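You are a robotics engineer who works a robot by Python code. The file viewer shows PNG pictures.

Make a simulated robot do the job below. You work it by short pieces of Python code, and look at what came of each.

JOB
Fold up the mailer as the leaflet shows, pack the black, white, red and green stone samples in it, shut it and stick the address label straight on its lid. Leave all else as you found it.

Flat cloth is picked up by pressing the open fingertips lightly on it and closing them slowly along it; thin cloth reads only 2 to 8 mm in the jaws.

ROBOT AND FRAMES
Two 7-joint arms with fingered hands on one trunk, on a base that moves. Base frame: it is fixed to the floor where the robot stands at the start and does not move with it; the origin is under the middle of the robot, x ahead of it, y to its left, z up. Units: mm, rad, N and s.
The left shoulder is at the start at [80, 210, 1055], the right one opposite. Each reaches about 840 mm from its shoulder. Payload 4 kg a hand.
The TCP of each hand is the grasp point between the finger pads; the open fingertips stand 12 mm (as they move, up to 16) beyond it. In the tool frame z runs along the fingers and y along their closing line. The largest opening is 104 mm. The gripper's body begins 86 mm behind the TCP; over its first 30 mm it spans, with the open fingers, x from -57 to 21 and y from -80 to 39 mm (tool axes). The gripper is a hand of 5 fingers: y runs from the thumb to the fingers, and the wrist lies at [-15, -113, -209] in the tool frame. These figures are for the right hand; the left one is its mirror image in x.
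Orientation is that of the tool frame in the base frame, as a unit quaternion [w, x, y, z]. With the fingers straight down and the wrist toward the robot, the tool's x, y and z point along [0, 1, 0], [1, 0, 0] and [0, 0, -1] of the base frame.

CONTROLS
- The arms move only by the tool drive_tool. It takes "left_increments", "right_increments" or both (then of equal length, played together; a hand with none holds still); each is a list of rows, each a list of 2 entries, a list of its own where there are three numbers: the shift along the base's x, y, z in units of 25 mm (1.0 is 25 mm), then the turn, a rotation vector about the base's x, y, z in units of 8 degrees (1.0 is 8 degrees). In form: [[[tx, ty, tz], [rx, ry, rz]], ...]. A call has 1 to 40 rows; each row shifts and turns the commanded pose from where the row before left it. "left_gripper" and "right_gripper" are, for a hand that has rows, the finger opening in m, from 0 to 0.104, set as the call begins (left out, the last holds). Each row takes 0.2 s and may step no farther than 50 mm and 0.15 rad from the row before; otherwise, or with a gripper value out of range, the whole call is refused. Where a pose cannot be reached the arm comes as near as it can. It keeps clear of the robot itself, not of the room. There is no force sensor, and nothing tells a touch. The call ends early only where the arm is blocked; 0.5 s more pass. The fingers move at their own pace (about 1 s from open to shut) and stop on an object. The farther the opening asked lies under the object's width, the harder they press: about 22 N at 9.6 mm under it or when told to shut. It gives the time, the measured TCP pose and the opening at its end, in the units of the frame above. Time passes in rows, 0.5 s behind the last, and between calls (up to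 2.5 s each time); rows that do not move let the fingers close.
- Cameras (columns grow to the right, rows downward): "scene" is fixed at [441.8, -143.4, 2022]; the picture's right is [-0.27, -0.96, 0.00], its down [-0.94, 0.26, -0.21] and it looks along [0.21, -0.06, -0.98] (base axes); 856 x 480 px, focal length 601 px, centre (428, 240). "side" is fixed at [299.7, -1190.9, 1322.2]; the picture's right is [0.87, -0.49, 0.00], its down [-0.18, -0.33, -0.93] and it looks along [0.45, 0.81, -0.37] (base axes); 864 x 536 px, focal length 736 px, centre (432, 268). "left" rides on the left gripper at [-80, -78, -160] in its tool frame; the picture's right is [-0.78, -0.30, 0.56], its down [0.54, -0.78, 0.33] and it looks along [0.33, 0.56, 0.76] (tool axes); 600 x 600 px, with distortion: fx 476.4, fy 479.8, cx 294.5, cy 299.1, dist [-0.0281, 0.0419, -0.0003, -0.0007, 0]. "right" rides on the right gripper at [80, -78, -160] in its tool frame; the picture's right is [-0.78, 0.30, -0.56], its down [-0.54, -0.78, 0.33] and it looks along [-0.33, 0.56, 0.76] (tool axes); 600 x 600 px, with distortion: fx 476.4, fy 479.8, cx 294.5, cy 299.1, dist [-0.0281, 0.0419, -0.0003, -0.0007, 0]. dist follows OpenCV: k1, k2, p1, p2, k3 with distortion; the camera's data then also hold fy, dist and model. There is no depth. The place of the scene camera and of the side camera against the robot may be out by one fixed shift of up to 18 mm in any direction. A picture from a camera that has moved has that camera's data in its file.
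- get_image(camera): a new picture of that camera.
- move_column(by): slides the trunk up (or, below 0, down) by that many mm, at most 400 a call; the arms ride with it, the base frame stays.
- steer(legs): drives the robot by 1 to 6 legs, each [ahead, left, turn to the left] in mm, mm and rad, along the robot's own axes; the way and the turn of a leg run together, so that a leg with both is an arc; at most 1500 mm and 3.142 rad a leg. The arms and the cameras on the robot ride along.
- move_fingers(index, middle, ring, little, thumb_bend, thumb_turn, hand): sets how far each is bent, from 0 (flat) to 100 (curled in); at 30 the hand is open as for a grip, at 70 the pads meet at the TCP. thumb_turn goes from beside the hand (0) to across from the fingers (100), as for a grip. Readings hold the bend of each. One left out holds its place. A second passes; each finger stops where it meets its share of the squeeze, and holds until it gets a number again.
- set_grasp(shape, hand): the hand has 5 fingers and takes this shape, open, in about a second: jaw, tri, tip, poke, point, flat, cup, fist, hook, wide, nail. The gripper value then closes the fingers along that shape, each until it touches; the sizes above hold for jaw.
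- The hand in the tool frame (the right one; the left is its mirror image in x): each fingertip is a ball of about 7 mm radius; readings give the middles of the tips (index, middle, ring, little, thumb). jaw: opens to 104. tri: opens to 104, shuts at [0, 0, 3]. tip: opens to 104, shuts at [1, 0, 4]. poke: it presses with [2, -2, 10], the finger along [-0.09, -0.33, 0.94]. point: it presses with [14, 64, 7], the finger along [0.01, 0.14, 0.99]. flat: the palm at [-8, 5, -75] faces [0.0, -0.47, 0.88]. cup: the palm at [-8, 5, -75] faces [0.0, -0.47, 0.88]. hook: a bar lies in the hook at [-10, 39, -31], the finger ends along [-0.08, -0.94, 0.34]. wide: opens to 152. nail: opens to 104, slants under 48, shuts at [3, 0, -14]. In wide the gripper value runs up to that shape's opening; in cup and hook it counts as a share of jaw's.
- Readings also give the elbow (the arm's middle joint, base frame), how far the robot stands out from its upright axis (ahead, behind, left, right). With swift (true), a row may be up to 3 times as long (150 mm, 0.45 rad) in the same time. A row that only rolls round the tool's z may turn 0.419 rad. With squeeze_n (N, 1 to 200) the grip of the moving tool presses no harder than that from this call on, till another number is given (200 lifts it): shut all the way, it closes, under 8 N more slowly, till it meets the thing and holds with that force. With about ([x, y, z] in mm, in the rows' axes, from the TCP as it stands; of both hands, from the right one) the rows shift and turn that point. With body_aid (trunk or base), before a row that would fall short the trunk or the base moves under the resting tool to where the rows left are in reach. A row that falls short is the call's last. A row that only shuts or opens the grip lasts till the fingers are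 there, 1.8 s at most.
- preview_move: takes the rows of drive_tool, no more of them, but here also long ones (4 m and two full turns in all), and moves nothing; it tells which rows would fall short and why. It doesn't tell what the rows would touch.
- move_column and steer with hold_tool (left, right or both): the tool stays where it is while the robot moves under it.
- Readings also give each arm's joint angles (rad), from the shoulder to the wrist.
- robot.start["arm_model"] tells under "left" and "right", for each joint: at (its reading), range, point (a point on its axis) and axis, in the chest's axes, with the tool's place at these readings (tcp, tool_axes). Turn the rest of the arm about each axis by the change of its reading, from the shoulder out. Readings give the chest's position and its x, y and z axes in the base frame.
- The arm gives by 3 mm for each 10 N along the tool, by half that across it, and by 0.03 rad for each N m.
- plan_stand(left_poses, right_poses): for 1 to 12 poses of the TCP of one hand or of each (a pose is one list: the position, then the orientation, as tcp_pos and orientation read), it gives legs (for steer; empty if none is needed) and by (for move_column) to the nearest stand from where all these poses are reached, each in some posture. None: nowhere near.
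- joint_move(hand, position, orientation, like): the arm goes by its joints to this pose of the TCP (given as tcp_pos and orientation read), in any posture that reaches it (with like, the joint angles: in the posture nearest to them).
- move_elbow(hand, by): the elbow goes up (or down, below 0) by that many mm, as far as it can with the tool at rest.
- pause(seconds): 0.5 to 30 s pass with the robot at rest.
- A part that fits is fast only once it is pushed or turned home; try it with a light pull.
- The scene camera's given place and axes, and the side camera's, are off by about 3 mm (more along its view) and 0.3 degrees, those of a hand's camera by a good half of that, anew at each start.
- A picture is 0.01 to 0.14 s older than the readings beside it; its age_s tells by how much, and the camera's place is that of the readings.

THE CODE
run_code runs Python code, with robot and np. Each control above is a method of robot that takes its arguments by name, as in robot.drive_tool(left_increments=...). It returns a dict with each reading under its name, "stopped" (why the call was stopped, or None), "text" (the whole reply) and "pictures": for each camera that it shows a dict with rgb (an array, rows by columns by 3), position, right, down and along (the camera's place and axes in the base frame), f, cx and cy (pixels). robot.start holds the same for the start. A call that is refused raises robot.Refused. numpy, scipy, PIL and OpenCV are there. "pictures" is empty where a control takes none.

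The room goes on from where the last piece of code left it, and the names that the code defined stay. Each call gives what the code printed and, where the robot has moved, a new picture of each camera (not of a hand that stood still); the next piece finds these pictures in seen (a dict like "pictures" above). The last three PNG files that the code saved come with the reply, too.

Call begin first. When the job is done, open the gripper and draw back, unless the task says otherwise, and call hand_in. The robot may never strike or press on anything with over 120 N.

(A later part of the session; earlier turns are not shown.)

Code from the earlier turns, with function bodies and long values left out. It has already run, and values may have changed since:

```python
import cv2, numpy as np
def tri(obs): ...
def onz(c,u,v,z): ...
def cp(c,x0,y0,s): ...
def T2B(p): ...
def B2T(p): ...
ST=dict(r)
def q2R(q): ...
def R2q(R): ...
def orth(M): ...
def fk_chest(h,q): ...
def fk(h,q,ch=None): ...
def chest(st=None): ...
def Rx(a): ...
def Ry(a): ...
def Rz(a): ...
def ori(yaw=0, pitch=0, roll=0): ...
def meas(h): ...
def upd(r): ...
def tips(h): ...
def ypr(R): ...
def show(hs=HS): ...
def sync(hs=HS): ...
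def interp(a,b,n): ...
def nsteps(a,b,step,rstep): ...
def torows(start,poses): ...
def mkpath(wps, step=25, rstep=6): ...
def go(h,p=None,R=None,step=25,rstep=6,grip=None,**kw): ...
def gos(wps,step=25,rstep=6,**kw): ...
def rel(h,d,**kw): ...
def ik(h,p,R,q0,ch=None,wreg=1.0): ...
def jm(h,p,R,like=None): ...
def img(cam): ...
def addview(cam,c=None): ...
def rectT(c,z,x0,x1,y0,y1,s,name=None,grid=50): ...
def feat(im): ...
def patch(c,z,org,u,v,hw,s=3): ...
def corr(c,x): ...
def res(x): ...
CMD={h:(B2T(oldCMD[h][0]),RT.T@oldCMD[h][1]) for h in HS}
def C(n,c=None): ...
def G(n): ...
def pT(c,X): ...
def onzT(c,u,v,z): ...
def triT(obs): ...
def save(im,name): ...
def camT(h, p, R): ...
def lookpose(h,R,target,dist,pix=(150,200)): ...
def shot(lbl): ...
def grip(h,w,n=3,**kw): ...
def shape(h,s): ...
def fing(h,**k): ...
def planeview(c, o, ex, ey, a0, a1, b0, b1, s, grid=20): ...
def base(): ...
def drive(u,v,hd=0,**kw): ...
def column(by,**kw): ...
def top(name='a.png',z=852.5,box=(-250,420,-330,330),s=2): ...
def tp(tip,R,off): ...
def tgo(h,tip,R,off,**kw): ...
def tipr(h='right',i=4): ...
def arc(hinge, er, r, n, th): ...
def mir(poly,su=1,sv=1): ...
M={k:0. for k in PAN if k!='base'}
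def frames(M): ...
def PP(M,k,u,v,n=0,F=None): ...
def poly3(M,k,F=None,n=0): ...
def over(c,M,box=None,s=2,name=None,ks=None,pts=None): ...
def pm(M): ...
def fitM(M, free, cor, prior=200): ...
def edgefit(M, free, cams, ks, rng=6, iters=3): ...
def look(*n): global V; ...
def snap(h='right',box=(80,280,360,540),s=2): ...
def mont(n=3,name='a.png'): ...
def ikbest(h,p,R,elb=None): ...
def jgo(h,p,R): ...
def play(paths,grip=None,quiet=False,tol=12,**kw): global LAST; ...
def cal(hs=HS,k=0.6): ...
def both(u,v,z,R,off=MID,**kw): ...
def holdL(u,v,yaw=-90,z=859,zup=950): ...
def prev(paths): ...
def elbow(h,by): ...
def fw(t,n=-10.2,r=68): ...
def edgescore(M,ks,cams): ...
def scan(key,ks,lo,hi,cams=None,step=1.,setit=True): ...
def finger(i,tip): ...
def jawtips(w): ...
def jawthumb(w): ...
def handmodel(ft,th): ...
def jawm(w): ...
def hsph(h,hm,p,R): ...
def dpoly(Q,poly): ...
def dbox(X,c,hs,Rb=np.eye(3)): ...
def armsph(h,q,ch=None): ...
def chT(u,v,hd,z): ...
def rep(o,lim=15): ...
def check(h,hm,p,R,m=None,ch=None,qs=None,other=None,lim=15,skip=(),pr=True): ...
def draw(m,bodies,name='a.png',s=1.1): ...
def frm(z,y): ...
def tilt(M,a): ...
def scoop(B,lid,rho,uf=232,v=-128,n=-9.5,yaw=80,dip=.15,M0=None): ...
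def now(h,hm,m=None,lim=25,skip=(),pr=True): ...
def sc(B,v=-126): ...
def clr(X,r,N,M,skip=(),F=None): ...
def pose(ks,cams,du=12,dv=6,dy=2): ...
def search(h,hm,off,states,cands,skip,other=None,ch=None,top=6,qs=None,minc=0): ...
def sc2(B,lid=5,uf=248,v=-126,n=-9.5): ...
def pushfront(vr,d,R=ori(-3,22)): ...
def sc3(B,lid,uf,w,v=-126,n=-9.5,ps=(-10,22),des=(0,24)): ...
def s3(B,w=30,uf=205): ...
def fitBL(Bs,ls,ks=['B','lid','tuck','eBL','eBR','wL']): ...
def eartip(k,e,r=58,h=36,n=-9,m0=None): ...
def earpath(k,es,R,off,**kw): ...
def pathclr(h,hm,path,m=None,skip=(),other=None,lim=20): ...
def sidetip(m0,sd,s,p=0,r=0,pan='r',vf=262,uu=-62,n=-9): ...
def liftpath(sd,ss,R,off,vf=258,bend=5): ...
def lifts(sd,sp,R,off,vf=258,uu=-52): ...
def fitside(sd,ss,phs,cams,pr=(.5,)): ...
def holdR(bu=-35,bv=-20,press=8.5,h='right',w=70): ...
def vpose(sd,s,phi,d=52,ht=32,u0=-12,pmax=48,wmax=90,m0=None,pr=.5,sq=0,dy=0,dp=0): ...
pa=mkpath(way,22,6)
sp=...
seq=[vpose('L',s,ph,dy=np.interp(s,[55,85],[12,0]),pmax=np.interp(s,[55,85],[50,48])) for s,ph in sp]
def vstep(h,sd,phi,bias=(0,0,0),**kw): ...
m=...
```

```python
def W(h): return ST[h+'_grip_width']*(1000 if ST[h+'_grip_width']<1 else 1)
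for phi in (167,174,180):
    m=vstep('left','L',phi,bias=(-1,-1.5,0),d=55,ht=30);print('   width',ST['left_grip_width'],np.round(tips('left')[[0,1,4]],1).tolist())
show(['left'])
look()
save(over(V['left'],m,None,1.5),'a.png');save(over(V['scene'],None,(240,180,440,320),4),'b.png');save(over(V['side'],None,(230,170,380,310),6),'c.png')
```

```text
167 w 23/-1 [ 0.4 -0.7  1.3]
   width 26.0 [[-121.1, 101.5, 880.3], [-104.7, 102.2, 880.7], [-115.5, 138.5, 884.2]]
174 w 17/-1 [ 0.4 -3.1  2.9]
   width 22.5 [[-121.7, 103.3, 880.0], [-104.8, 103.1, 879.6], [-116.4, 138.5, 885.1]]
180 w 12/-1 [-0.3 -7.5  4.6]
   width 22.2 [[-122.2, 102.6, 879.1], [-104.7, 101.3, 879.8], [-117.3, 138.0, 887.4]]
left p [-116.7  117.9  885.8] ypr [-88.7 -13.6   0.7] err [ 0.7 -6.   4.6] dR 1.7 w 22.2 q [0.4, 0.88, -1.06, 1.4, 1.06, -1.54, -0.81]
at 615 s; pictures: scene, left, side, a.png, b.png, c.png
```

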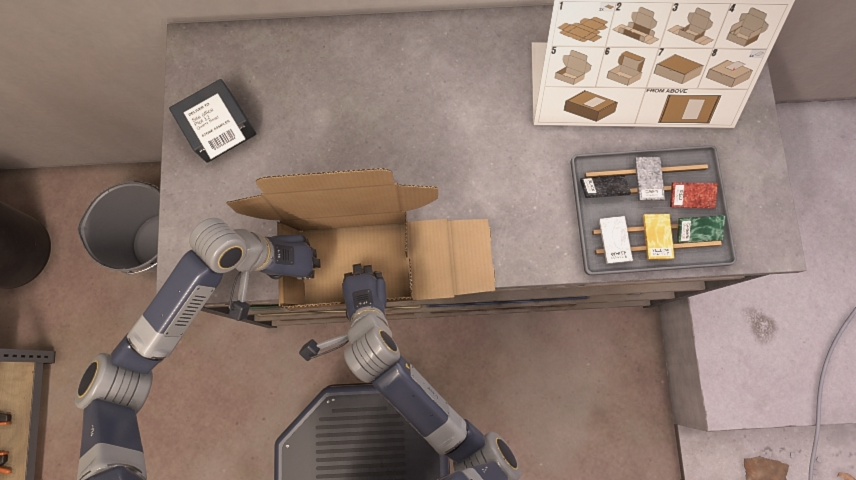

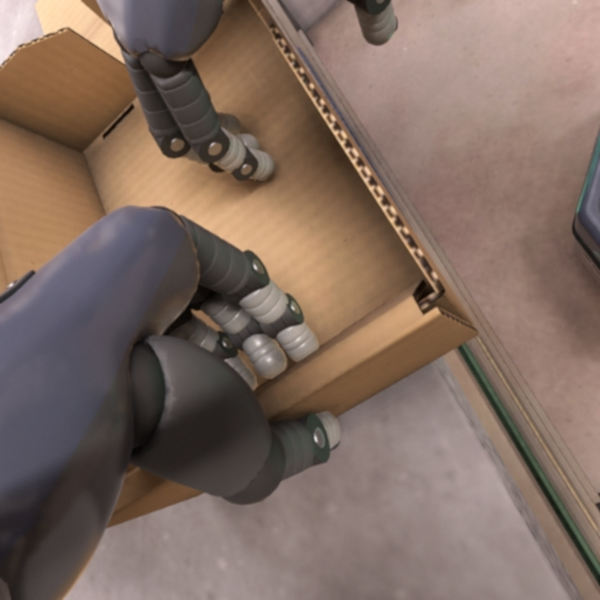

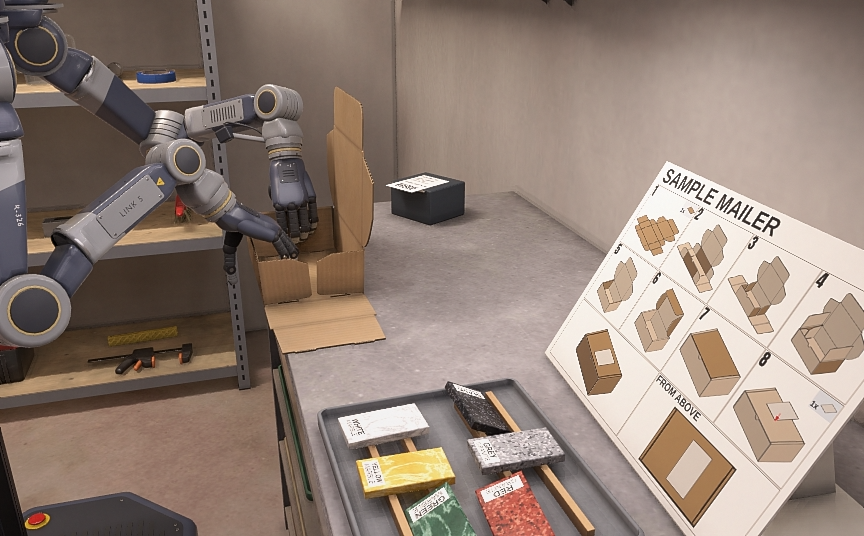

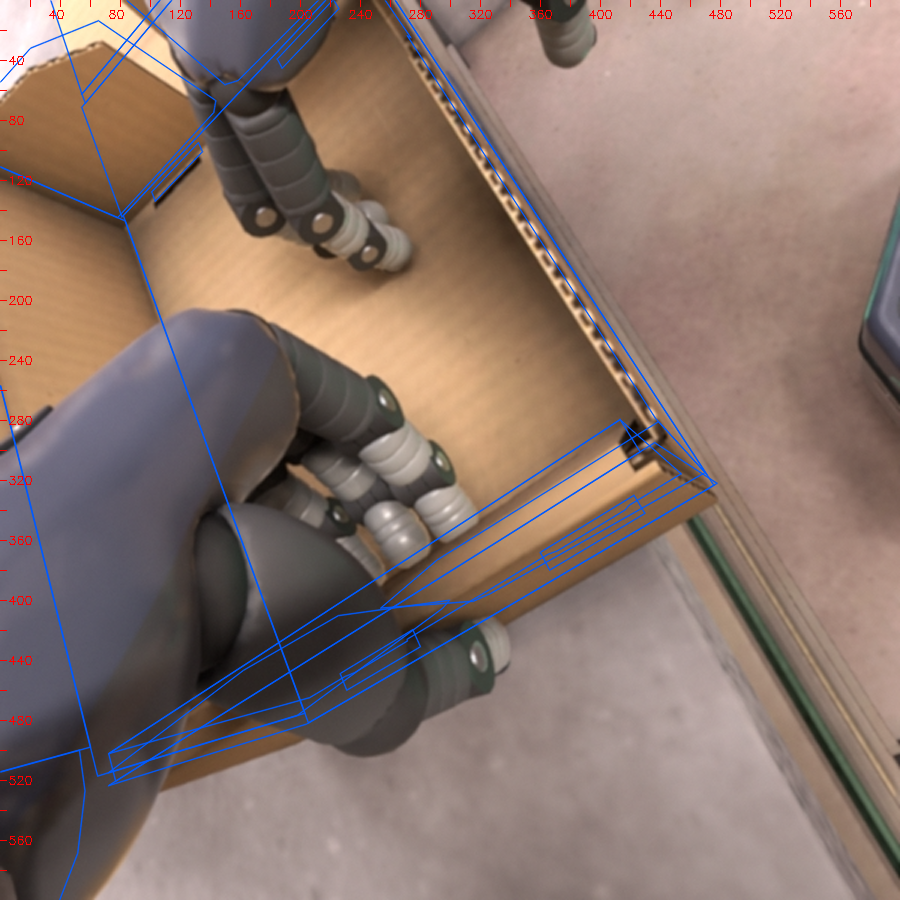

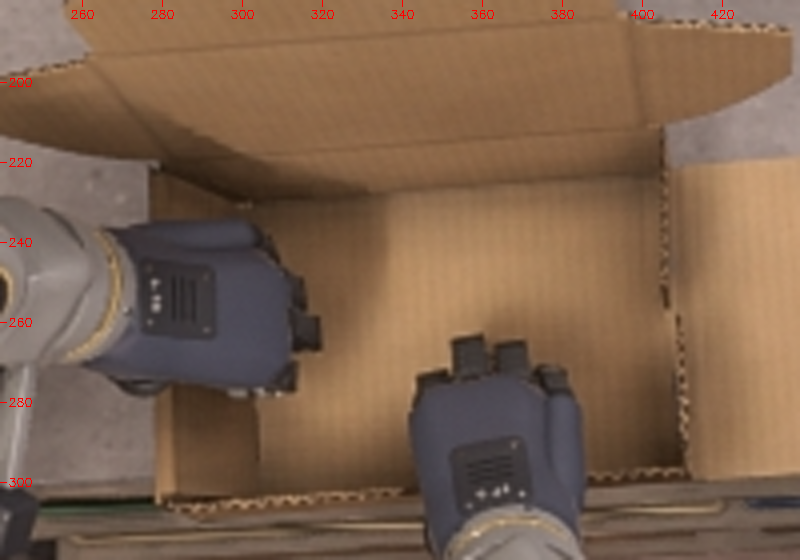

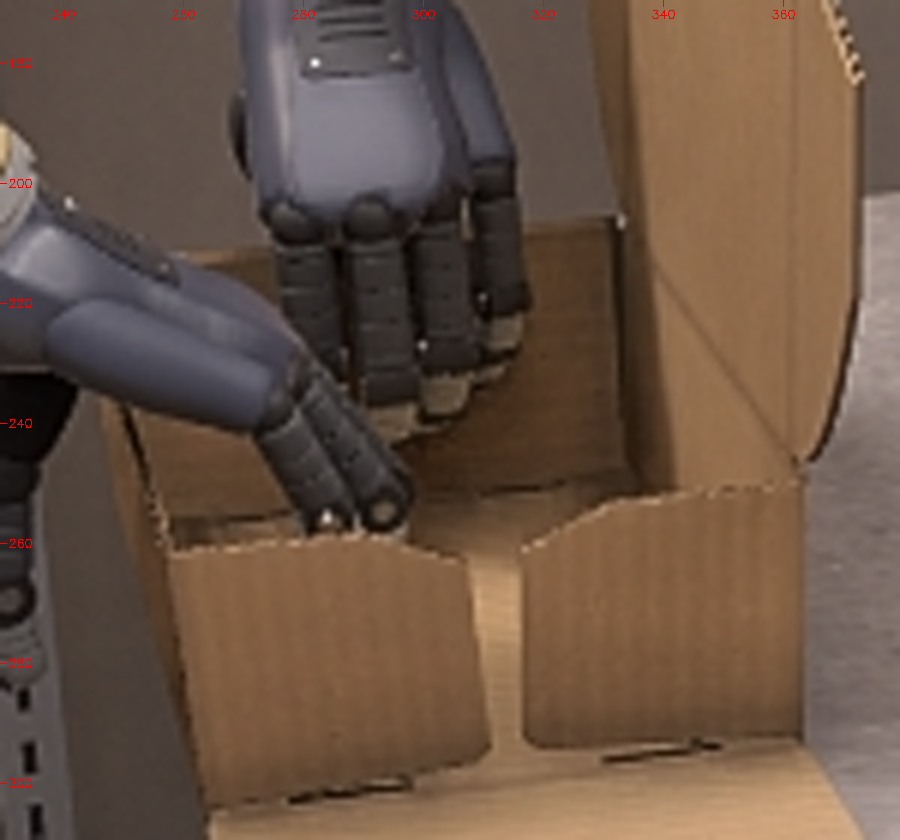

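```python
Rb0=frames(M)['base'][0]
def pinchpose(sd,v,z,pit,u0=-12):
    sv=1 if sd=='L' else -1
    R=Rb0@ori(-sv*90,pit,0);return PP(M,'base',u0,sv*v,z)-R@[0,0,3.5],R
def rpt(h,sd):
    sv=1 if sd=='L' else -1;F=frames(M)['base'];t=(tips(h)-F[1])@F[0]
    print('  w %.1f'%ST[h+'_grip_width'],'idx/mid/ring/thumb (v,z)',np.round(t[[0,1,2,4]][:,1:]*[sv,1],1).tolist(),'err',np.round(meas(h)[0]-CMD[h][0],1))
rpt('left','L')
for v,z,pit,g in ((114,32,-8,8),(115,33,-2,0),(116,33.5,4,0),(117,34,10,0)):
    p,R=pinchpose('L',v,z,pit);go('left',p,R,step=2,rstep=2,grip=g,quiet=True);print(v,z,pit);rpt('left','L')
look()
save(over(V['scene'],None,(240,180,440,320),4),'b.png');save(over(V['side'],None,(230,170,380,310),6),'c.png')
```

```text
w 22.2 idx/mid/ring/thumb (v,z) [[95.9, 27.6], [94.1, 28.3], [95.2, 30.7], [131.2, 35.9]] err [ 0.7 -6.   4.6]
114 32 -8
  w 20.5 idx/mid/ring/thumb (v,z) [[97.4, 29.4], [97.0, 28.8], [97.5, 31.9], [130.5, 32.9]] err [ 1.1  0.4 -1.7]
115 33 -2
  w 19.8 idx/mid/ring/thumb (v,z) [[100.7, 32.2], [101.1, 32.1], [100.7, 35.3], [132.0, 34.0]] err [ 0.2  2.1 -0.8]
116 33.5 4
  w 19.2 idx/mid/ring/thumb (v,z) [[101.2, 32.8], [101.6, 32.7], [102.7, 36.5], [131.9, 31.5]] err [-0.5  1.5 -2.3]
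117 34 10
  w 16.1 idx/mid/ring/thumb (v,z) [[102.2, 33.5], [102.5, 36.2], [102.5, 39.5], [129.7, 31.5]] err [ 0.5 -0.3 -1.5]
at 619 s; pictures: scene, left, side, b.png, c.png
```

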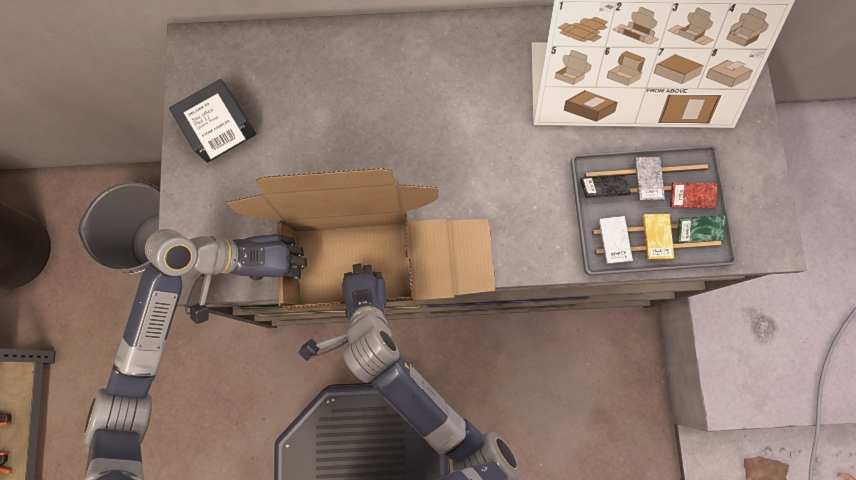

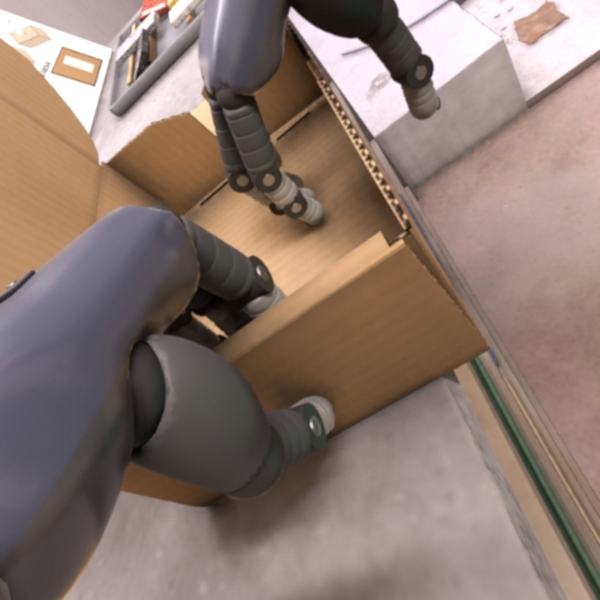

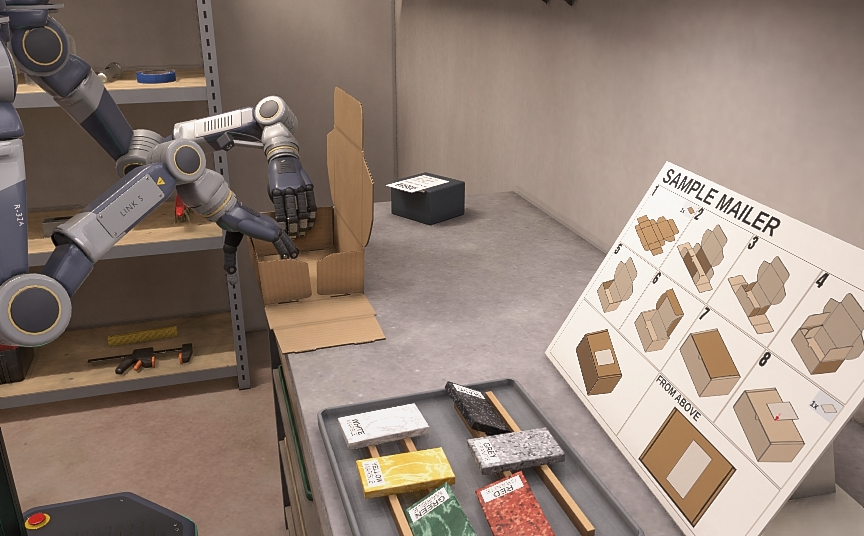

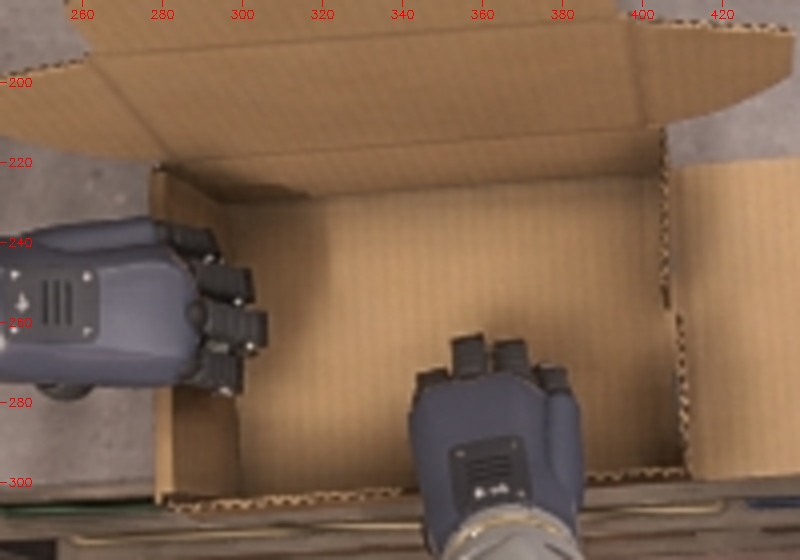

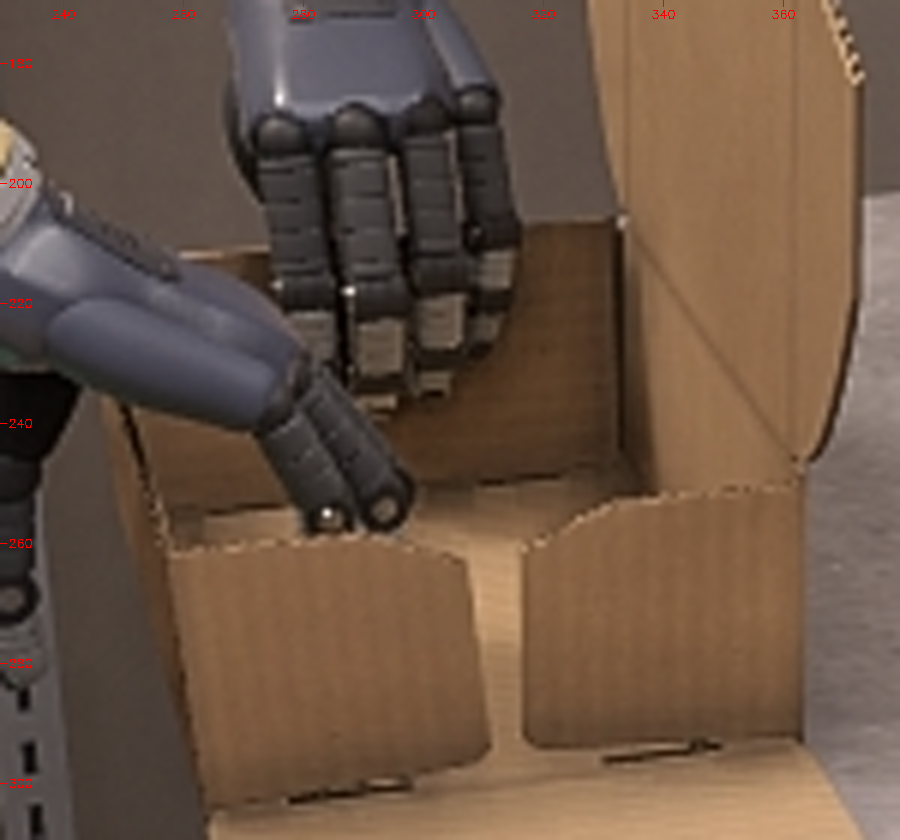

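```python
for v,z,pit,g in ((118,34,13,0),(119,34,16,0),(119.5,34,19,0)):
    p,R=pinchpose('L',v,z,pit);go('left',p,R,step=2,rstep=1.5,grip=g,quiet=True);print(v,z,pit);rpt('left','L')
    if ST['left_grip_width']<10: break
look()
save(over(V['scene'],None,(240,180,440,320),4),'b.png');save(over(V['side'],None,(230,170,380,310),6),'c.png')
```

```text
118 34 13
  w 15.6 idx/mid/ring/thumb (v,z) [[106.7, 34.6], [106.8, 35.9], [105.8, 39.5], [131.7, 30.2]] err [ 0.   1.5 -2.3]
119 34 16
  w 14.7 idx/mid/ring/thumb (v,z) [[106.7, 36.7], [106.7, 38.0], [107.2, 40.5], [130.7, 31.4]] err [ 1.1  0.2 -0.9]
119.5 34 19
  w 14.8 idx/mid/ring/thumb (v,z) [[108.8, 37.2], [109.3, 38.5], [107.9, 41.1], [130.9, 30.8]] err [ 1.2  0.1 -0.9]
at 621 s; pictures: scene, left, side, b.png, c.png
```

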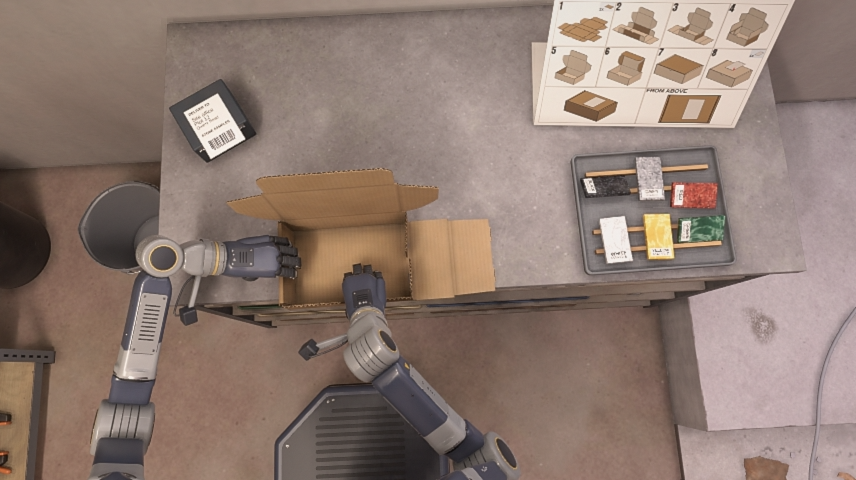

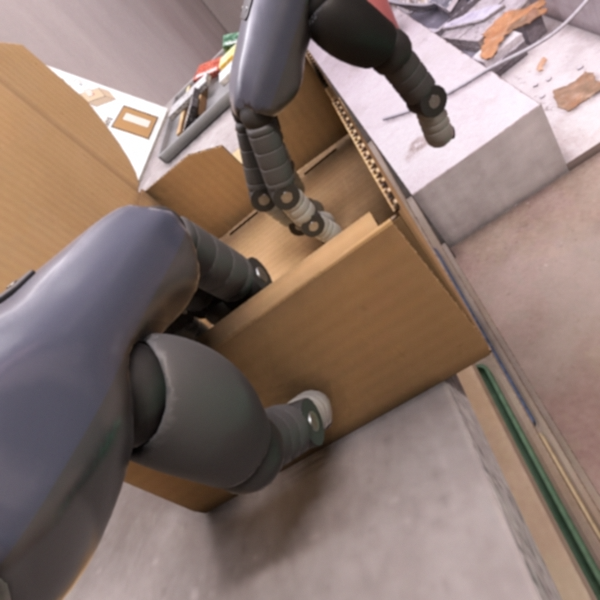

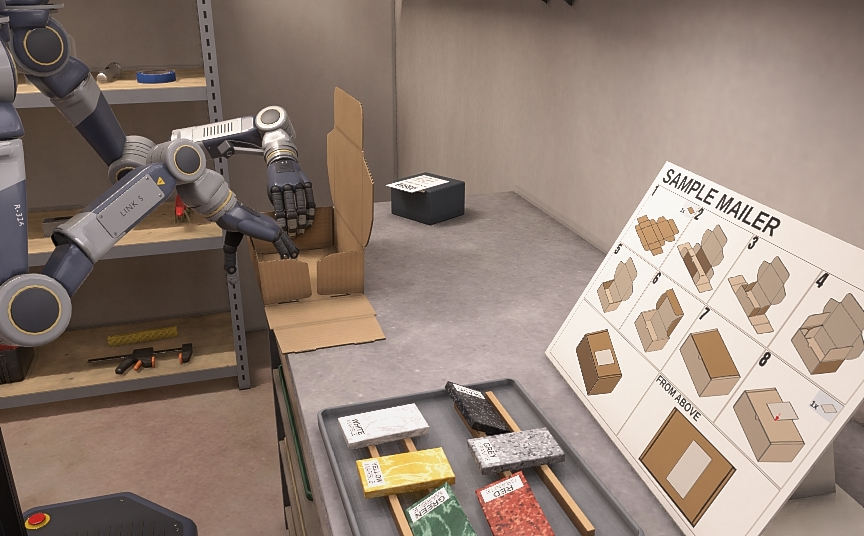

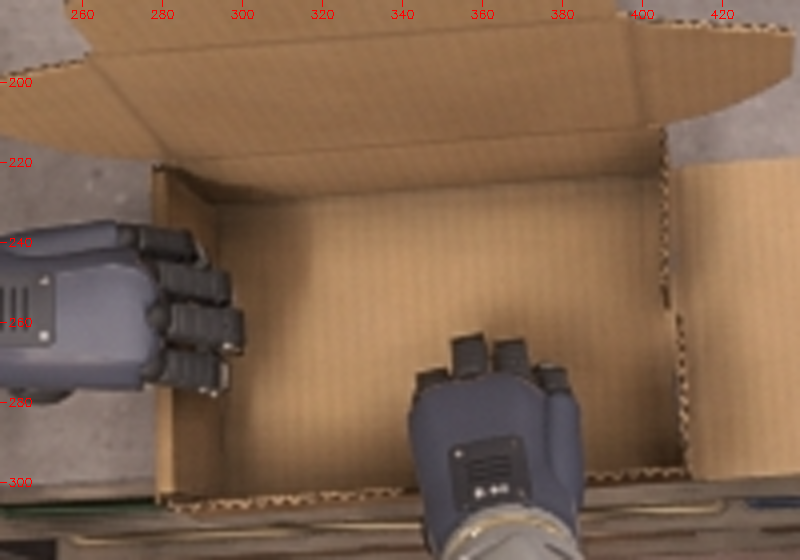

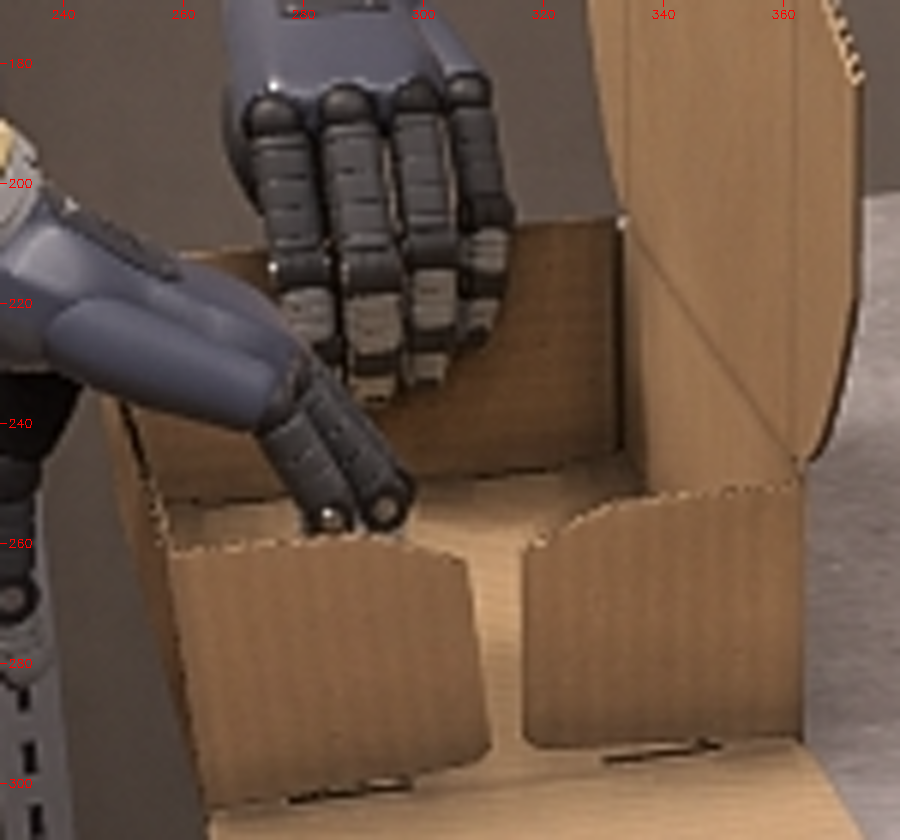

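```python
for v,z,pit,g in ((120,33,12,0),(120,32,5,0),(120,31,-2,0),(120,30.5,-6,0)):
    p,R=pinchpose('L',v,z,pit);go('left',p,R,step=2,rstep=2,grip=g,quiet=True);print(v,z,pit);rpt('left','L')
look()
save(over(V['scene'],None,(240,180,440,320),4),'b.png');save(over(V['side'],None,(230,170,380,310),6),'c.png')
```

```text
120 33 12
  w 11.5 idx/mid/ring/thumb (v,z) [[107.0, 35.3], [109.3, 37.7], [109.1, 41.5], [130.9, 32.4]] err [ 0.9 -0.6  0.4]
120 32 5
  w 10.5 idx/mid/ring/thumb (v,z) [[109.3, 33.3], [109.6, 35.2], [108.2, 39.0], [130.6, 32.6]] err [ 0.5 -1.   0.2]
120 31 -2
  w 10.1 idx/mid/ring/thumb (v,z) [[108.6, 32.5], [109.6, 34.8], [108.9, 37.5], [130.7, 33.2]] err [ 0.5 -1.3  1.2]
120 30.5 -6
  w 10.1 idx/mid/ring/thumb (v,z) [[109.1, 31.0], [109.3, 33.9], [109.4, 36.9], [130.5, 33.8]] err [ 0.6 -1.3  1.4]
at 626 s; pictures: scene, left, side, b.png, c.png
```

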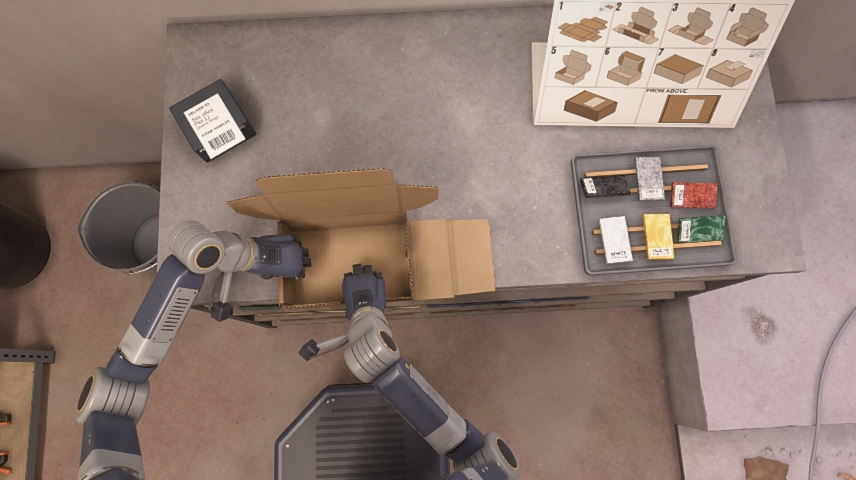

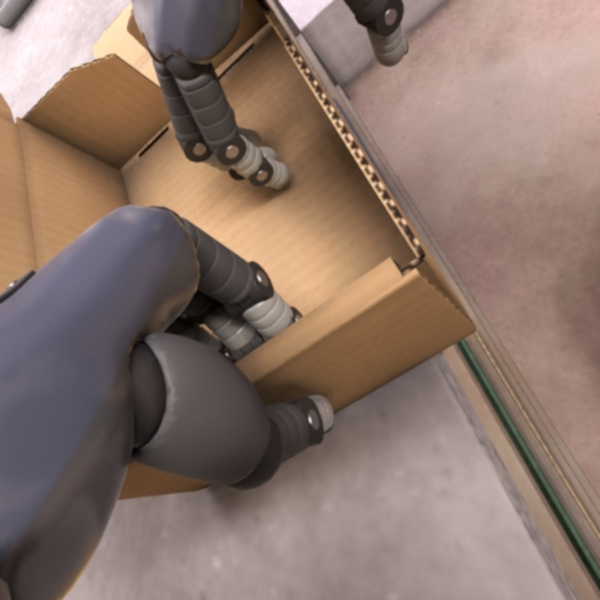

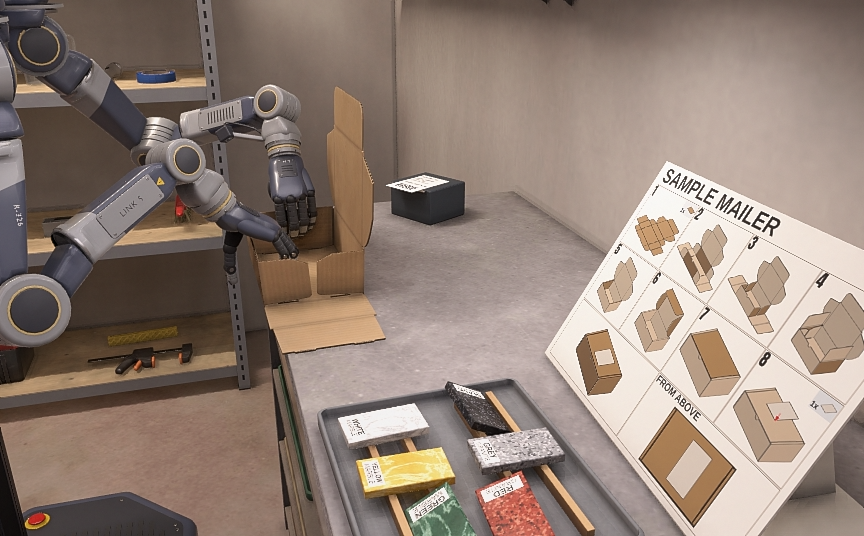

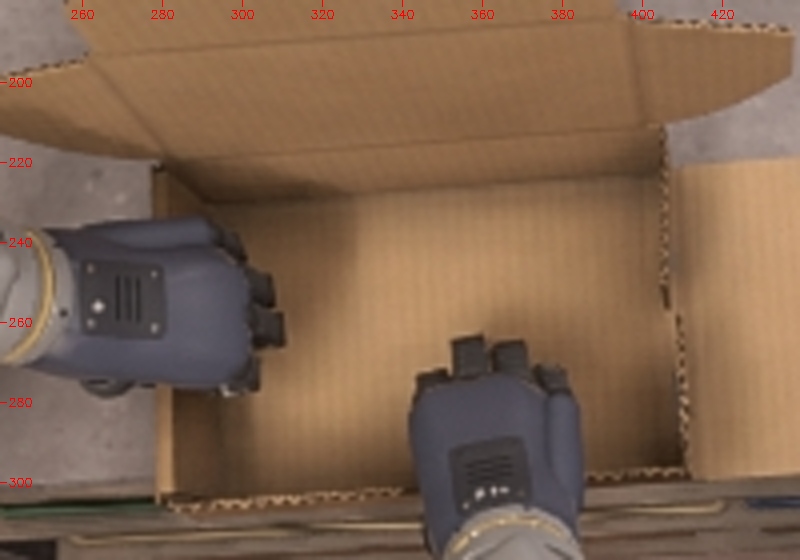

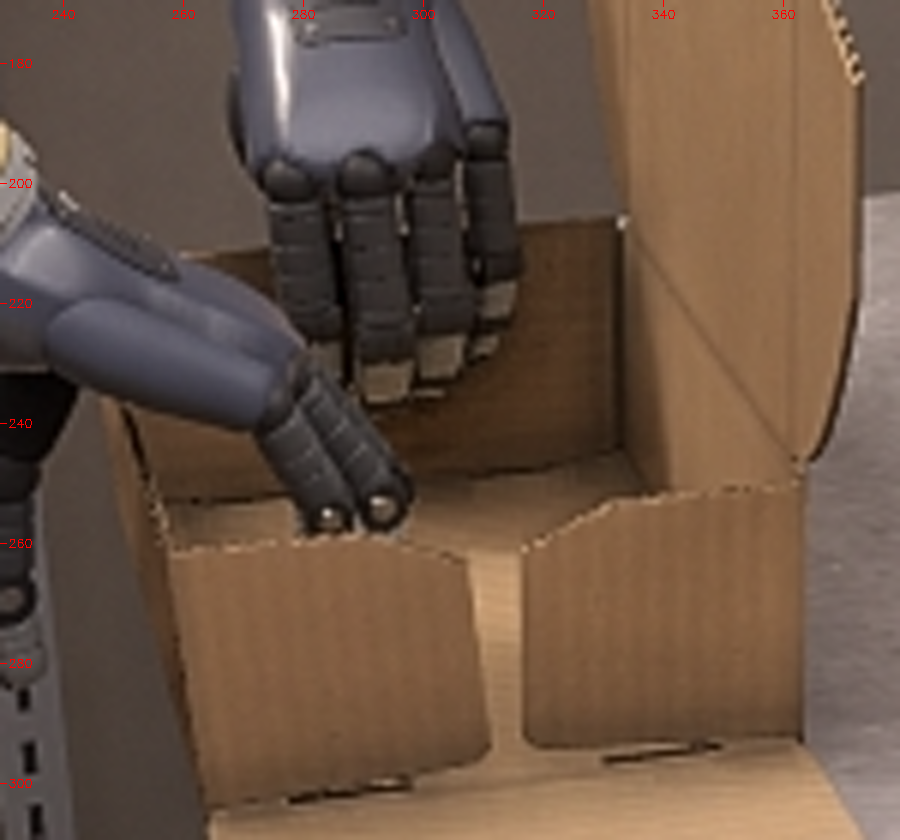

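```python
p,R=pinchpose('L',120,31,0);go('left',p,R,step=2,rstep=2,grip=0,quiet=True)
grip('left',18);rpt('left','L')
grip('left',40);rpt('left','L')
look()
m={**M,'sL':90,'pL':90,'rL':90}
save(over(V['left'],m,None,1.5),'a.png');save(over(V['scene'],None,(240,180,440,320),4),'b.png');save(over(V['side'],None,(230,170,380,310),6),'c.png')
```

```text
w 17.7 idx/mid/ring/thumb (v,z) [[104.0, 30.8], [105.0, 31.4], [104.1, 33.8], [137.0, 30.9]] err [ 0.1  0.1 -0.4]
  w 38.1 idx/mid/ring/thumb (v,z) [[92.5, 29.8], [93.7, 30.3], [92.3, 34.2], [147.8, 30.9]] err [ 0.  -0.1 -0.4]
at 629 s; pictures: scene, left, side, a.png, b.png, c.png
```

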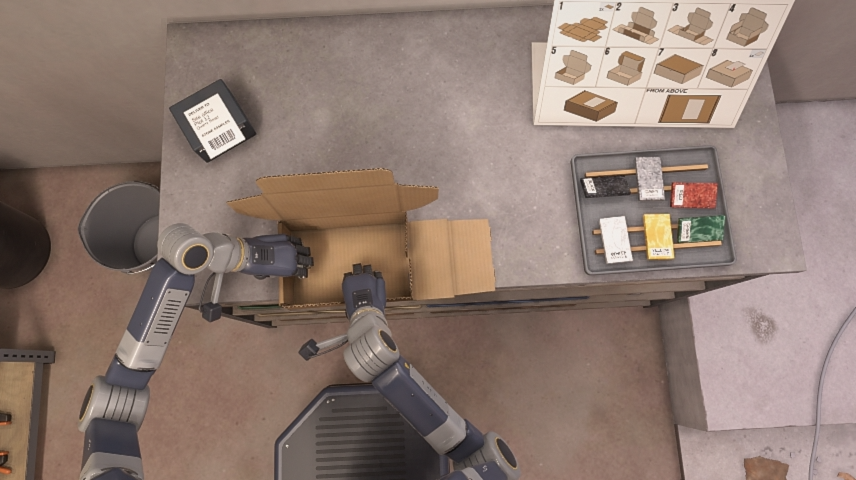

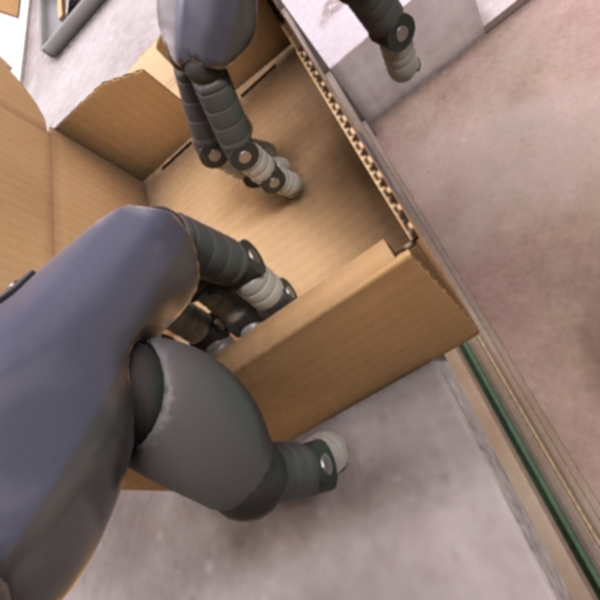

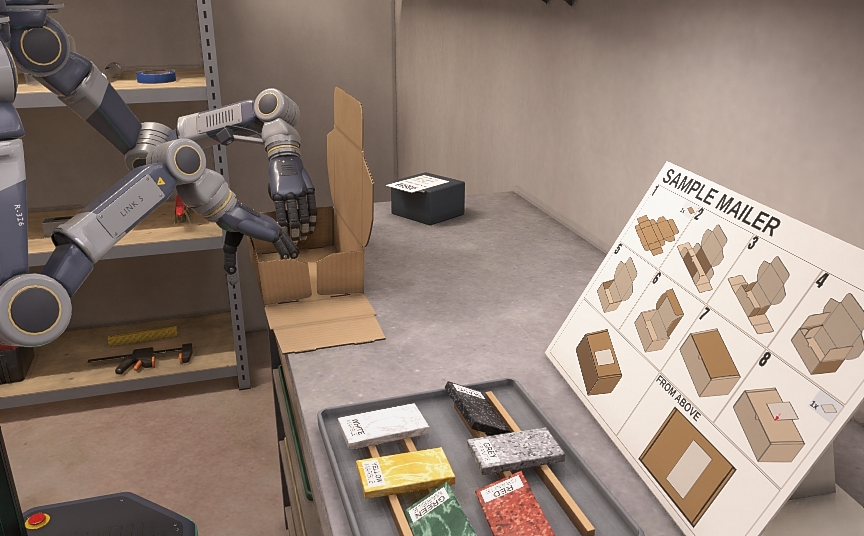

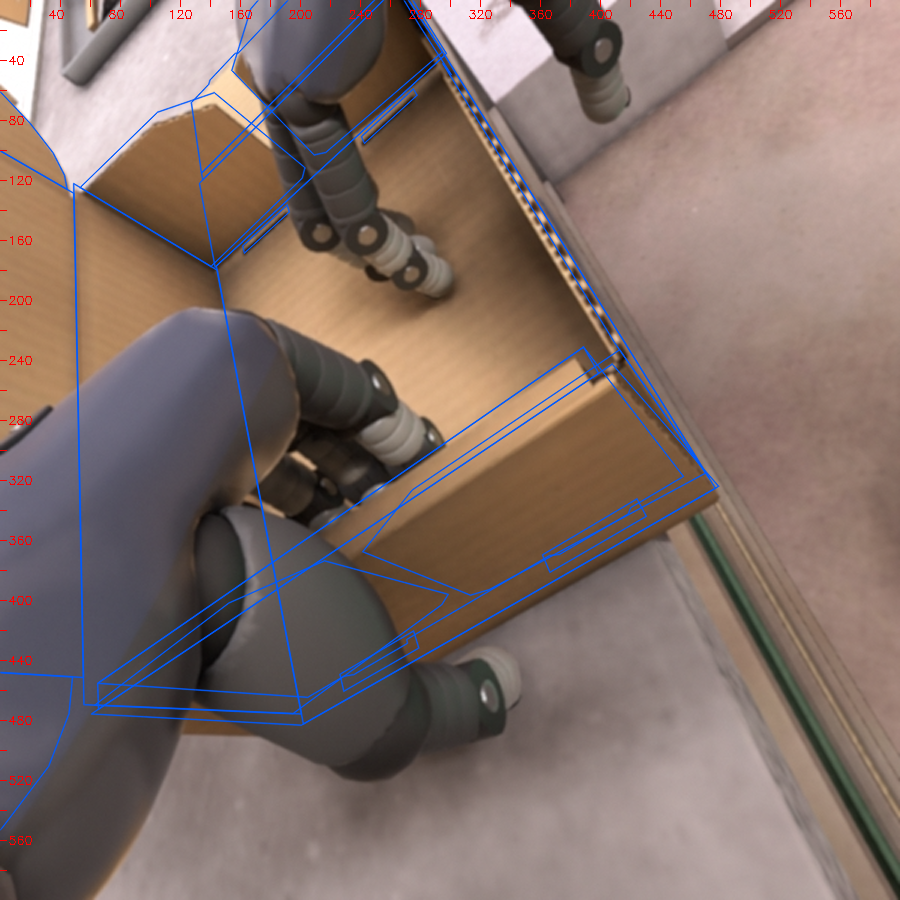

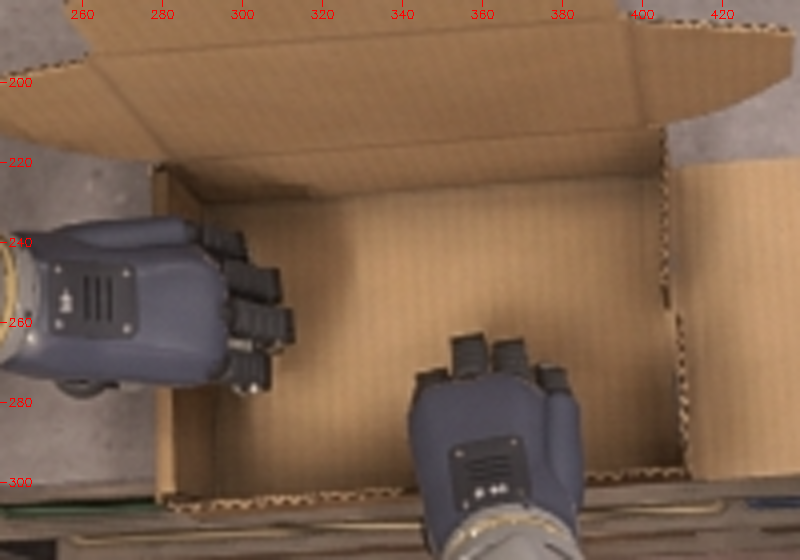

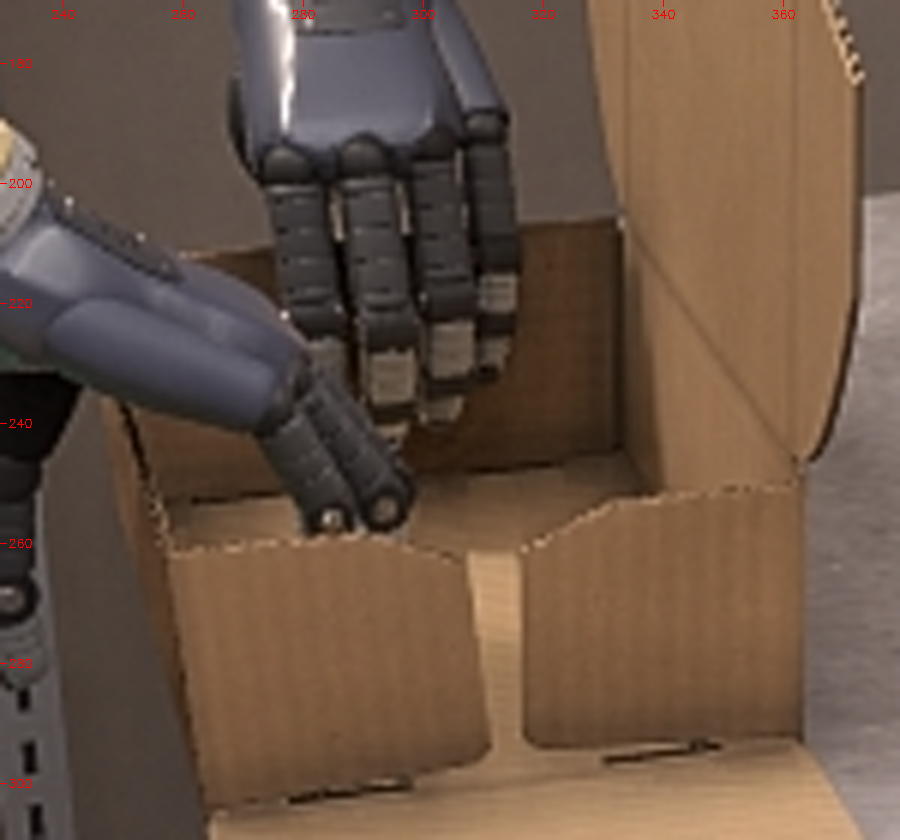

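```python
M.update(sL=89,pL=88,rL=93,eFL=90,eBL=90)
rel('right',[0,0,14],step=5,quiet=True); sync(['right']); rel('right',[-5,0,120],quiet=True); rel('right',[-30,-200,20],quiet=True)
p,R=pinchpose('L',120,33,3);go('left',p,R,step=3,quiet=True);grip('left',2);rpt('left','L')
def movebox(h,u,v,yaw,dz=0,step=3,rstep=1):
    c=np.array([M['u'],M['v'],0]);c2=np.array([u,v,dz]);Q=Rz(yaw-M['yaw']);p,R=CMD[h]
    go(h,c2+Q@(p-c),Q@R,step=step,rstep=rstep,quiet=True);M.update(u=u,v=v,yaw=yaw)
movebox('left',-101,7,-2.2)
grip('left',45); rel('left',[0,0,90],quiet=True); rel('left',[-50,0,30],quiet=True)
look()
pose(['base','sR','rR','B','lid','tuck','wL','wR'],['scene','side'],4,4,2)
save(over(V['scene'],M,(240,150,520,320),3),'b.png');save(over(V['side'],None,(230,170,380,310),6),'c.png')
```

```text
w 3.8 idx/mid/ring/thumb (v,z) [[113.5, 32.6], [112.6, 34.4], [113.5, 36.1], [130.5, 33.0]] err [-0.3 -0.1  0. ]
pose {'u': -96.5, 'v': 8.0, 'yaw': 0.7}
at 644 s; pictures: scene, right, left, side, b.png, c.png
```

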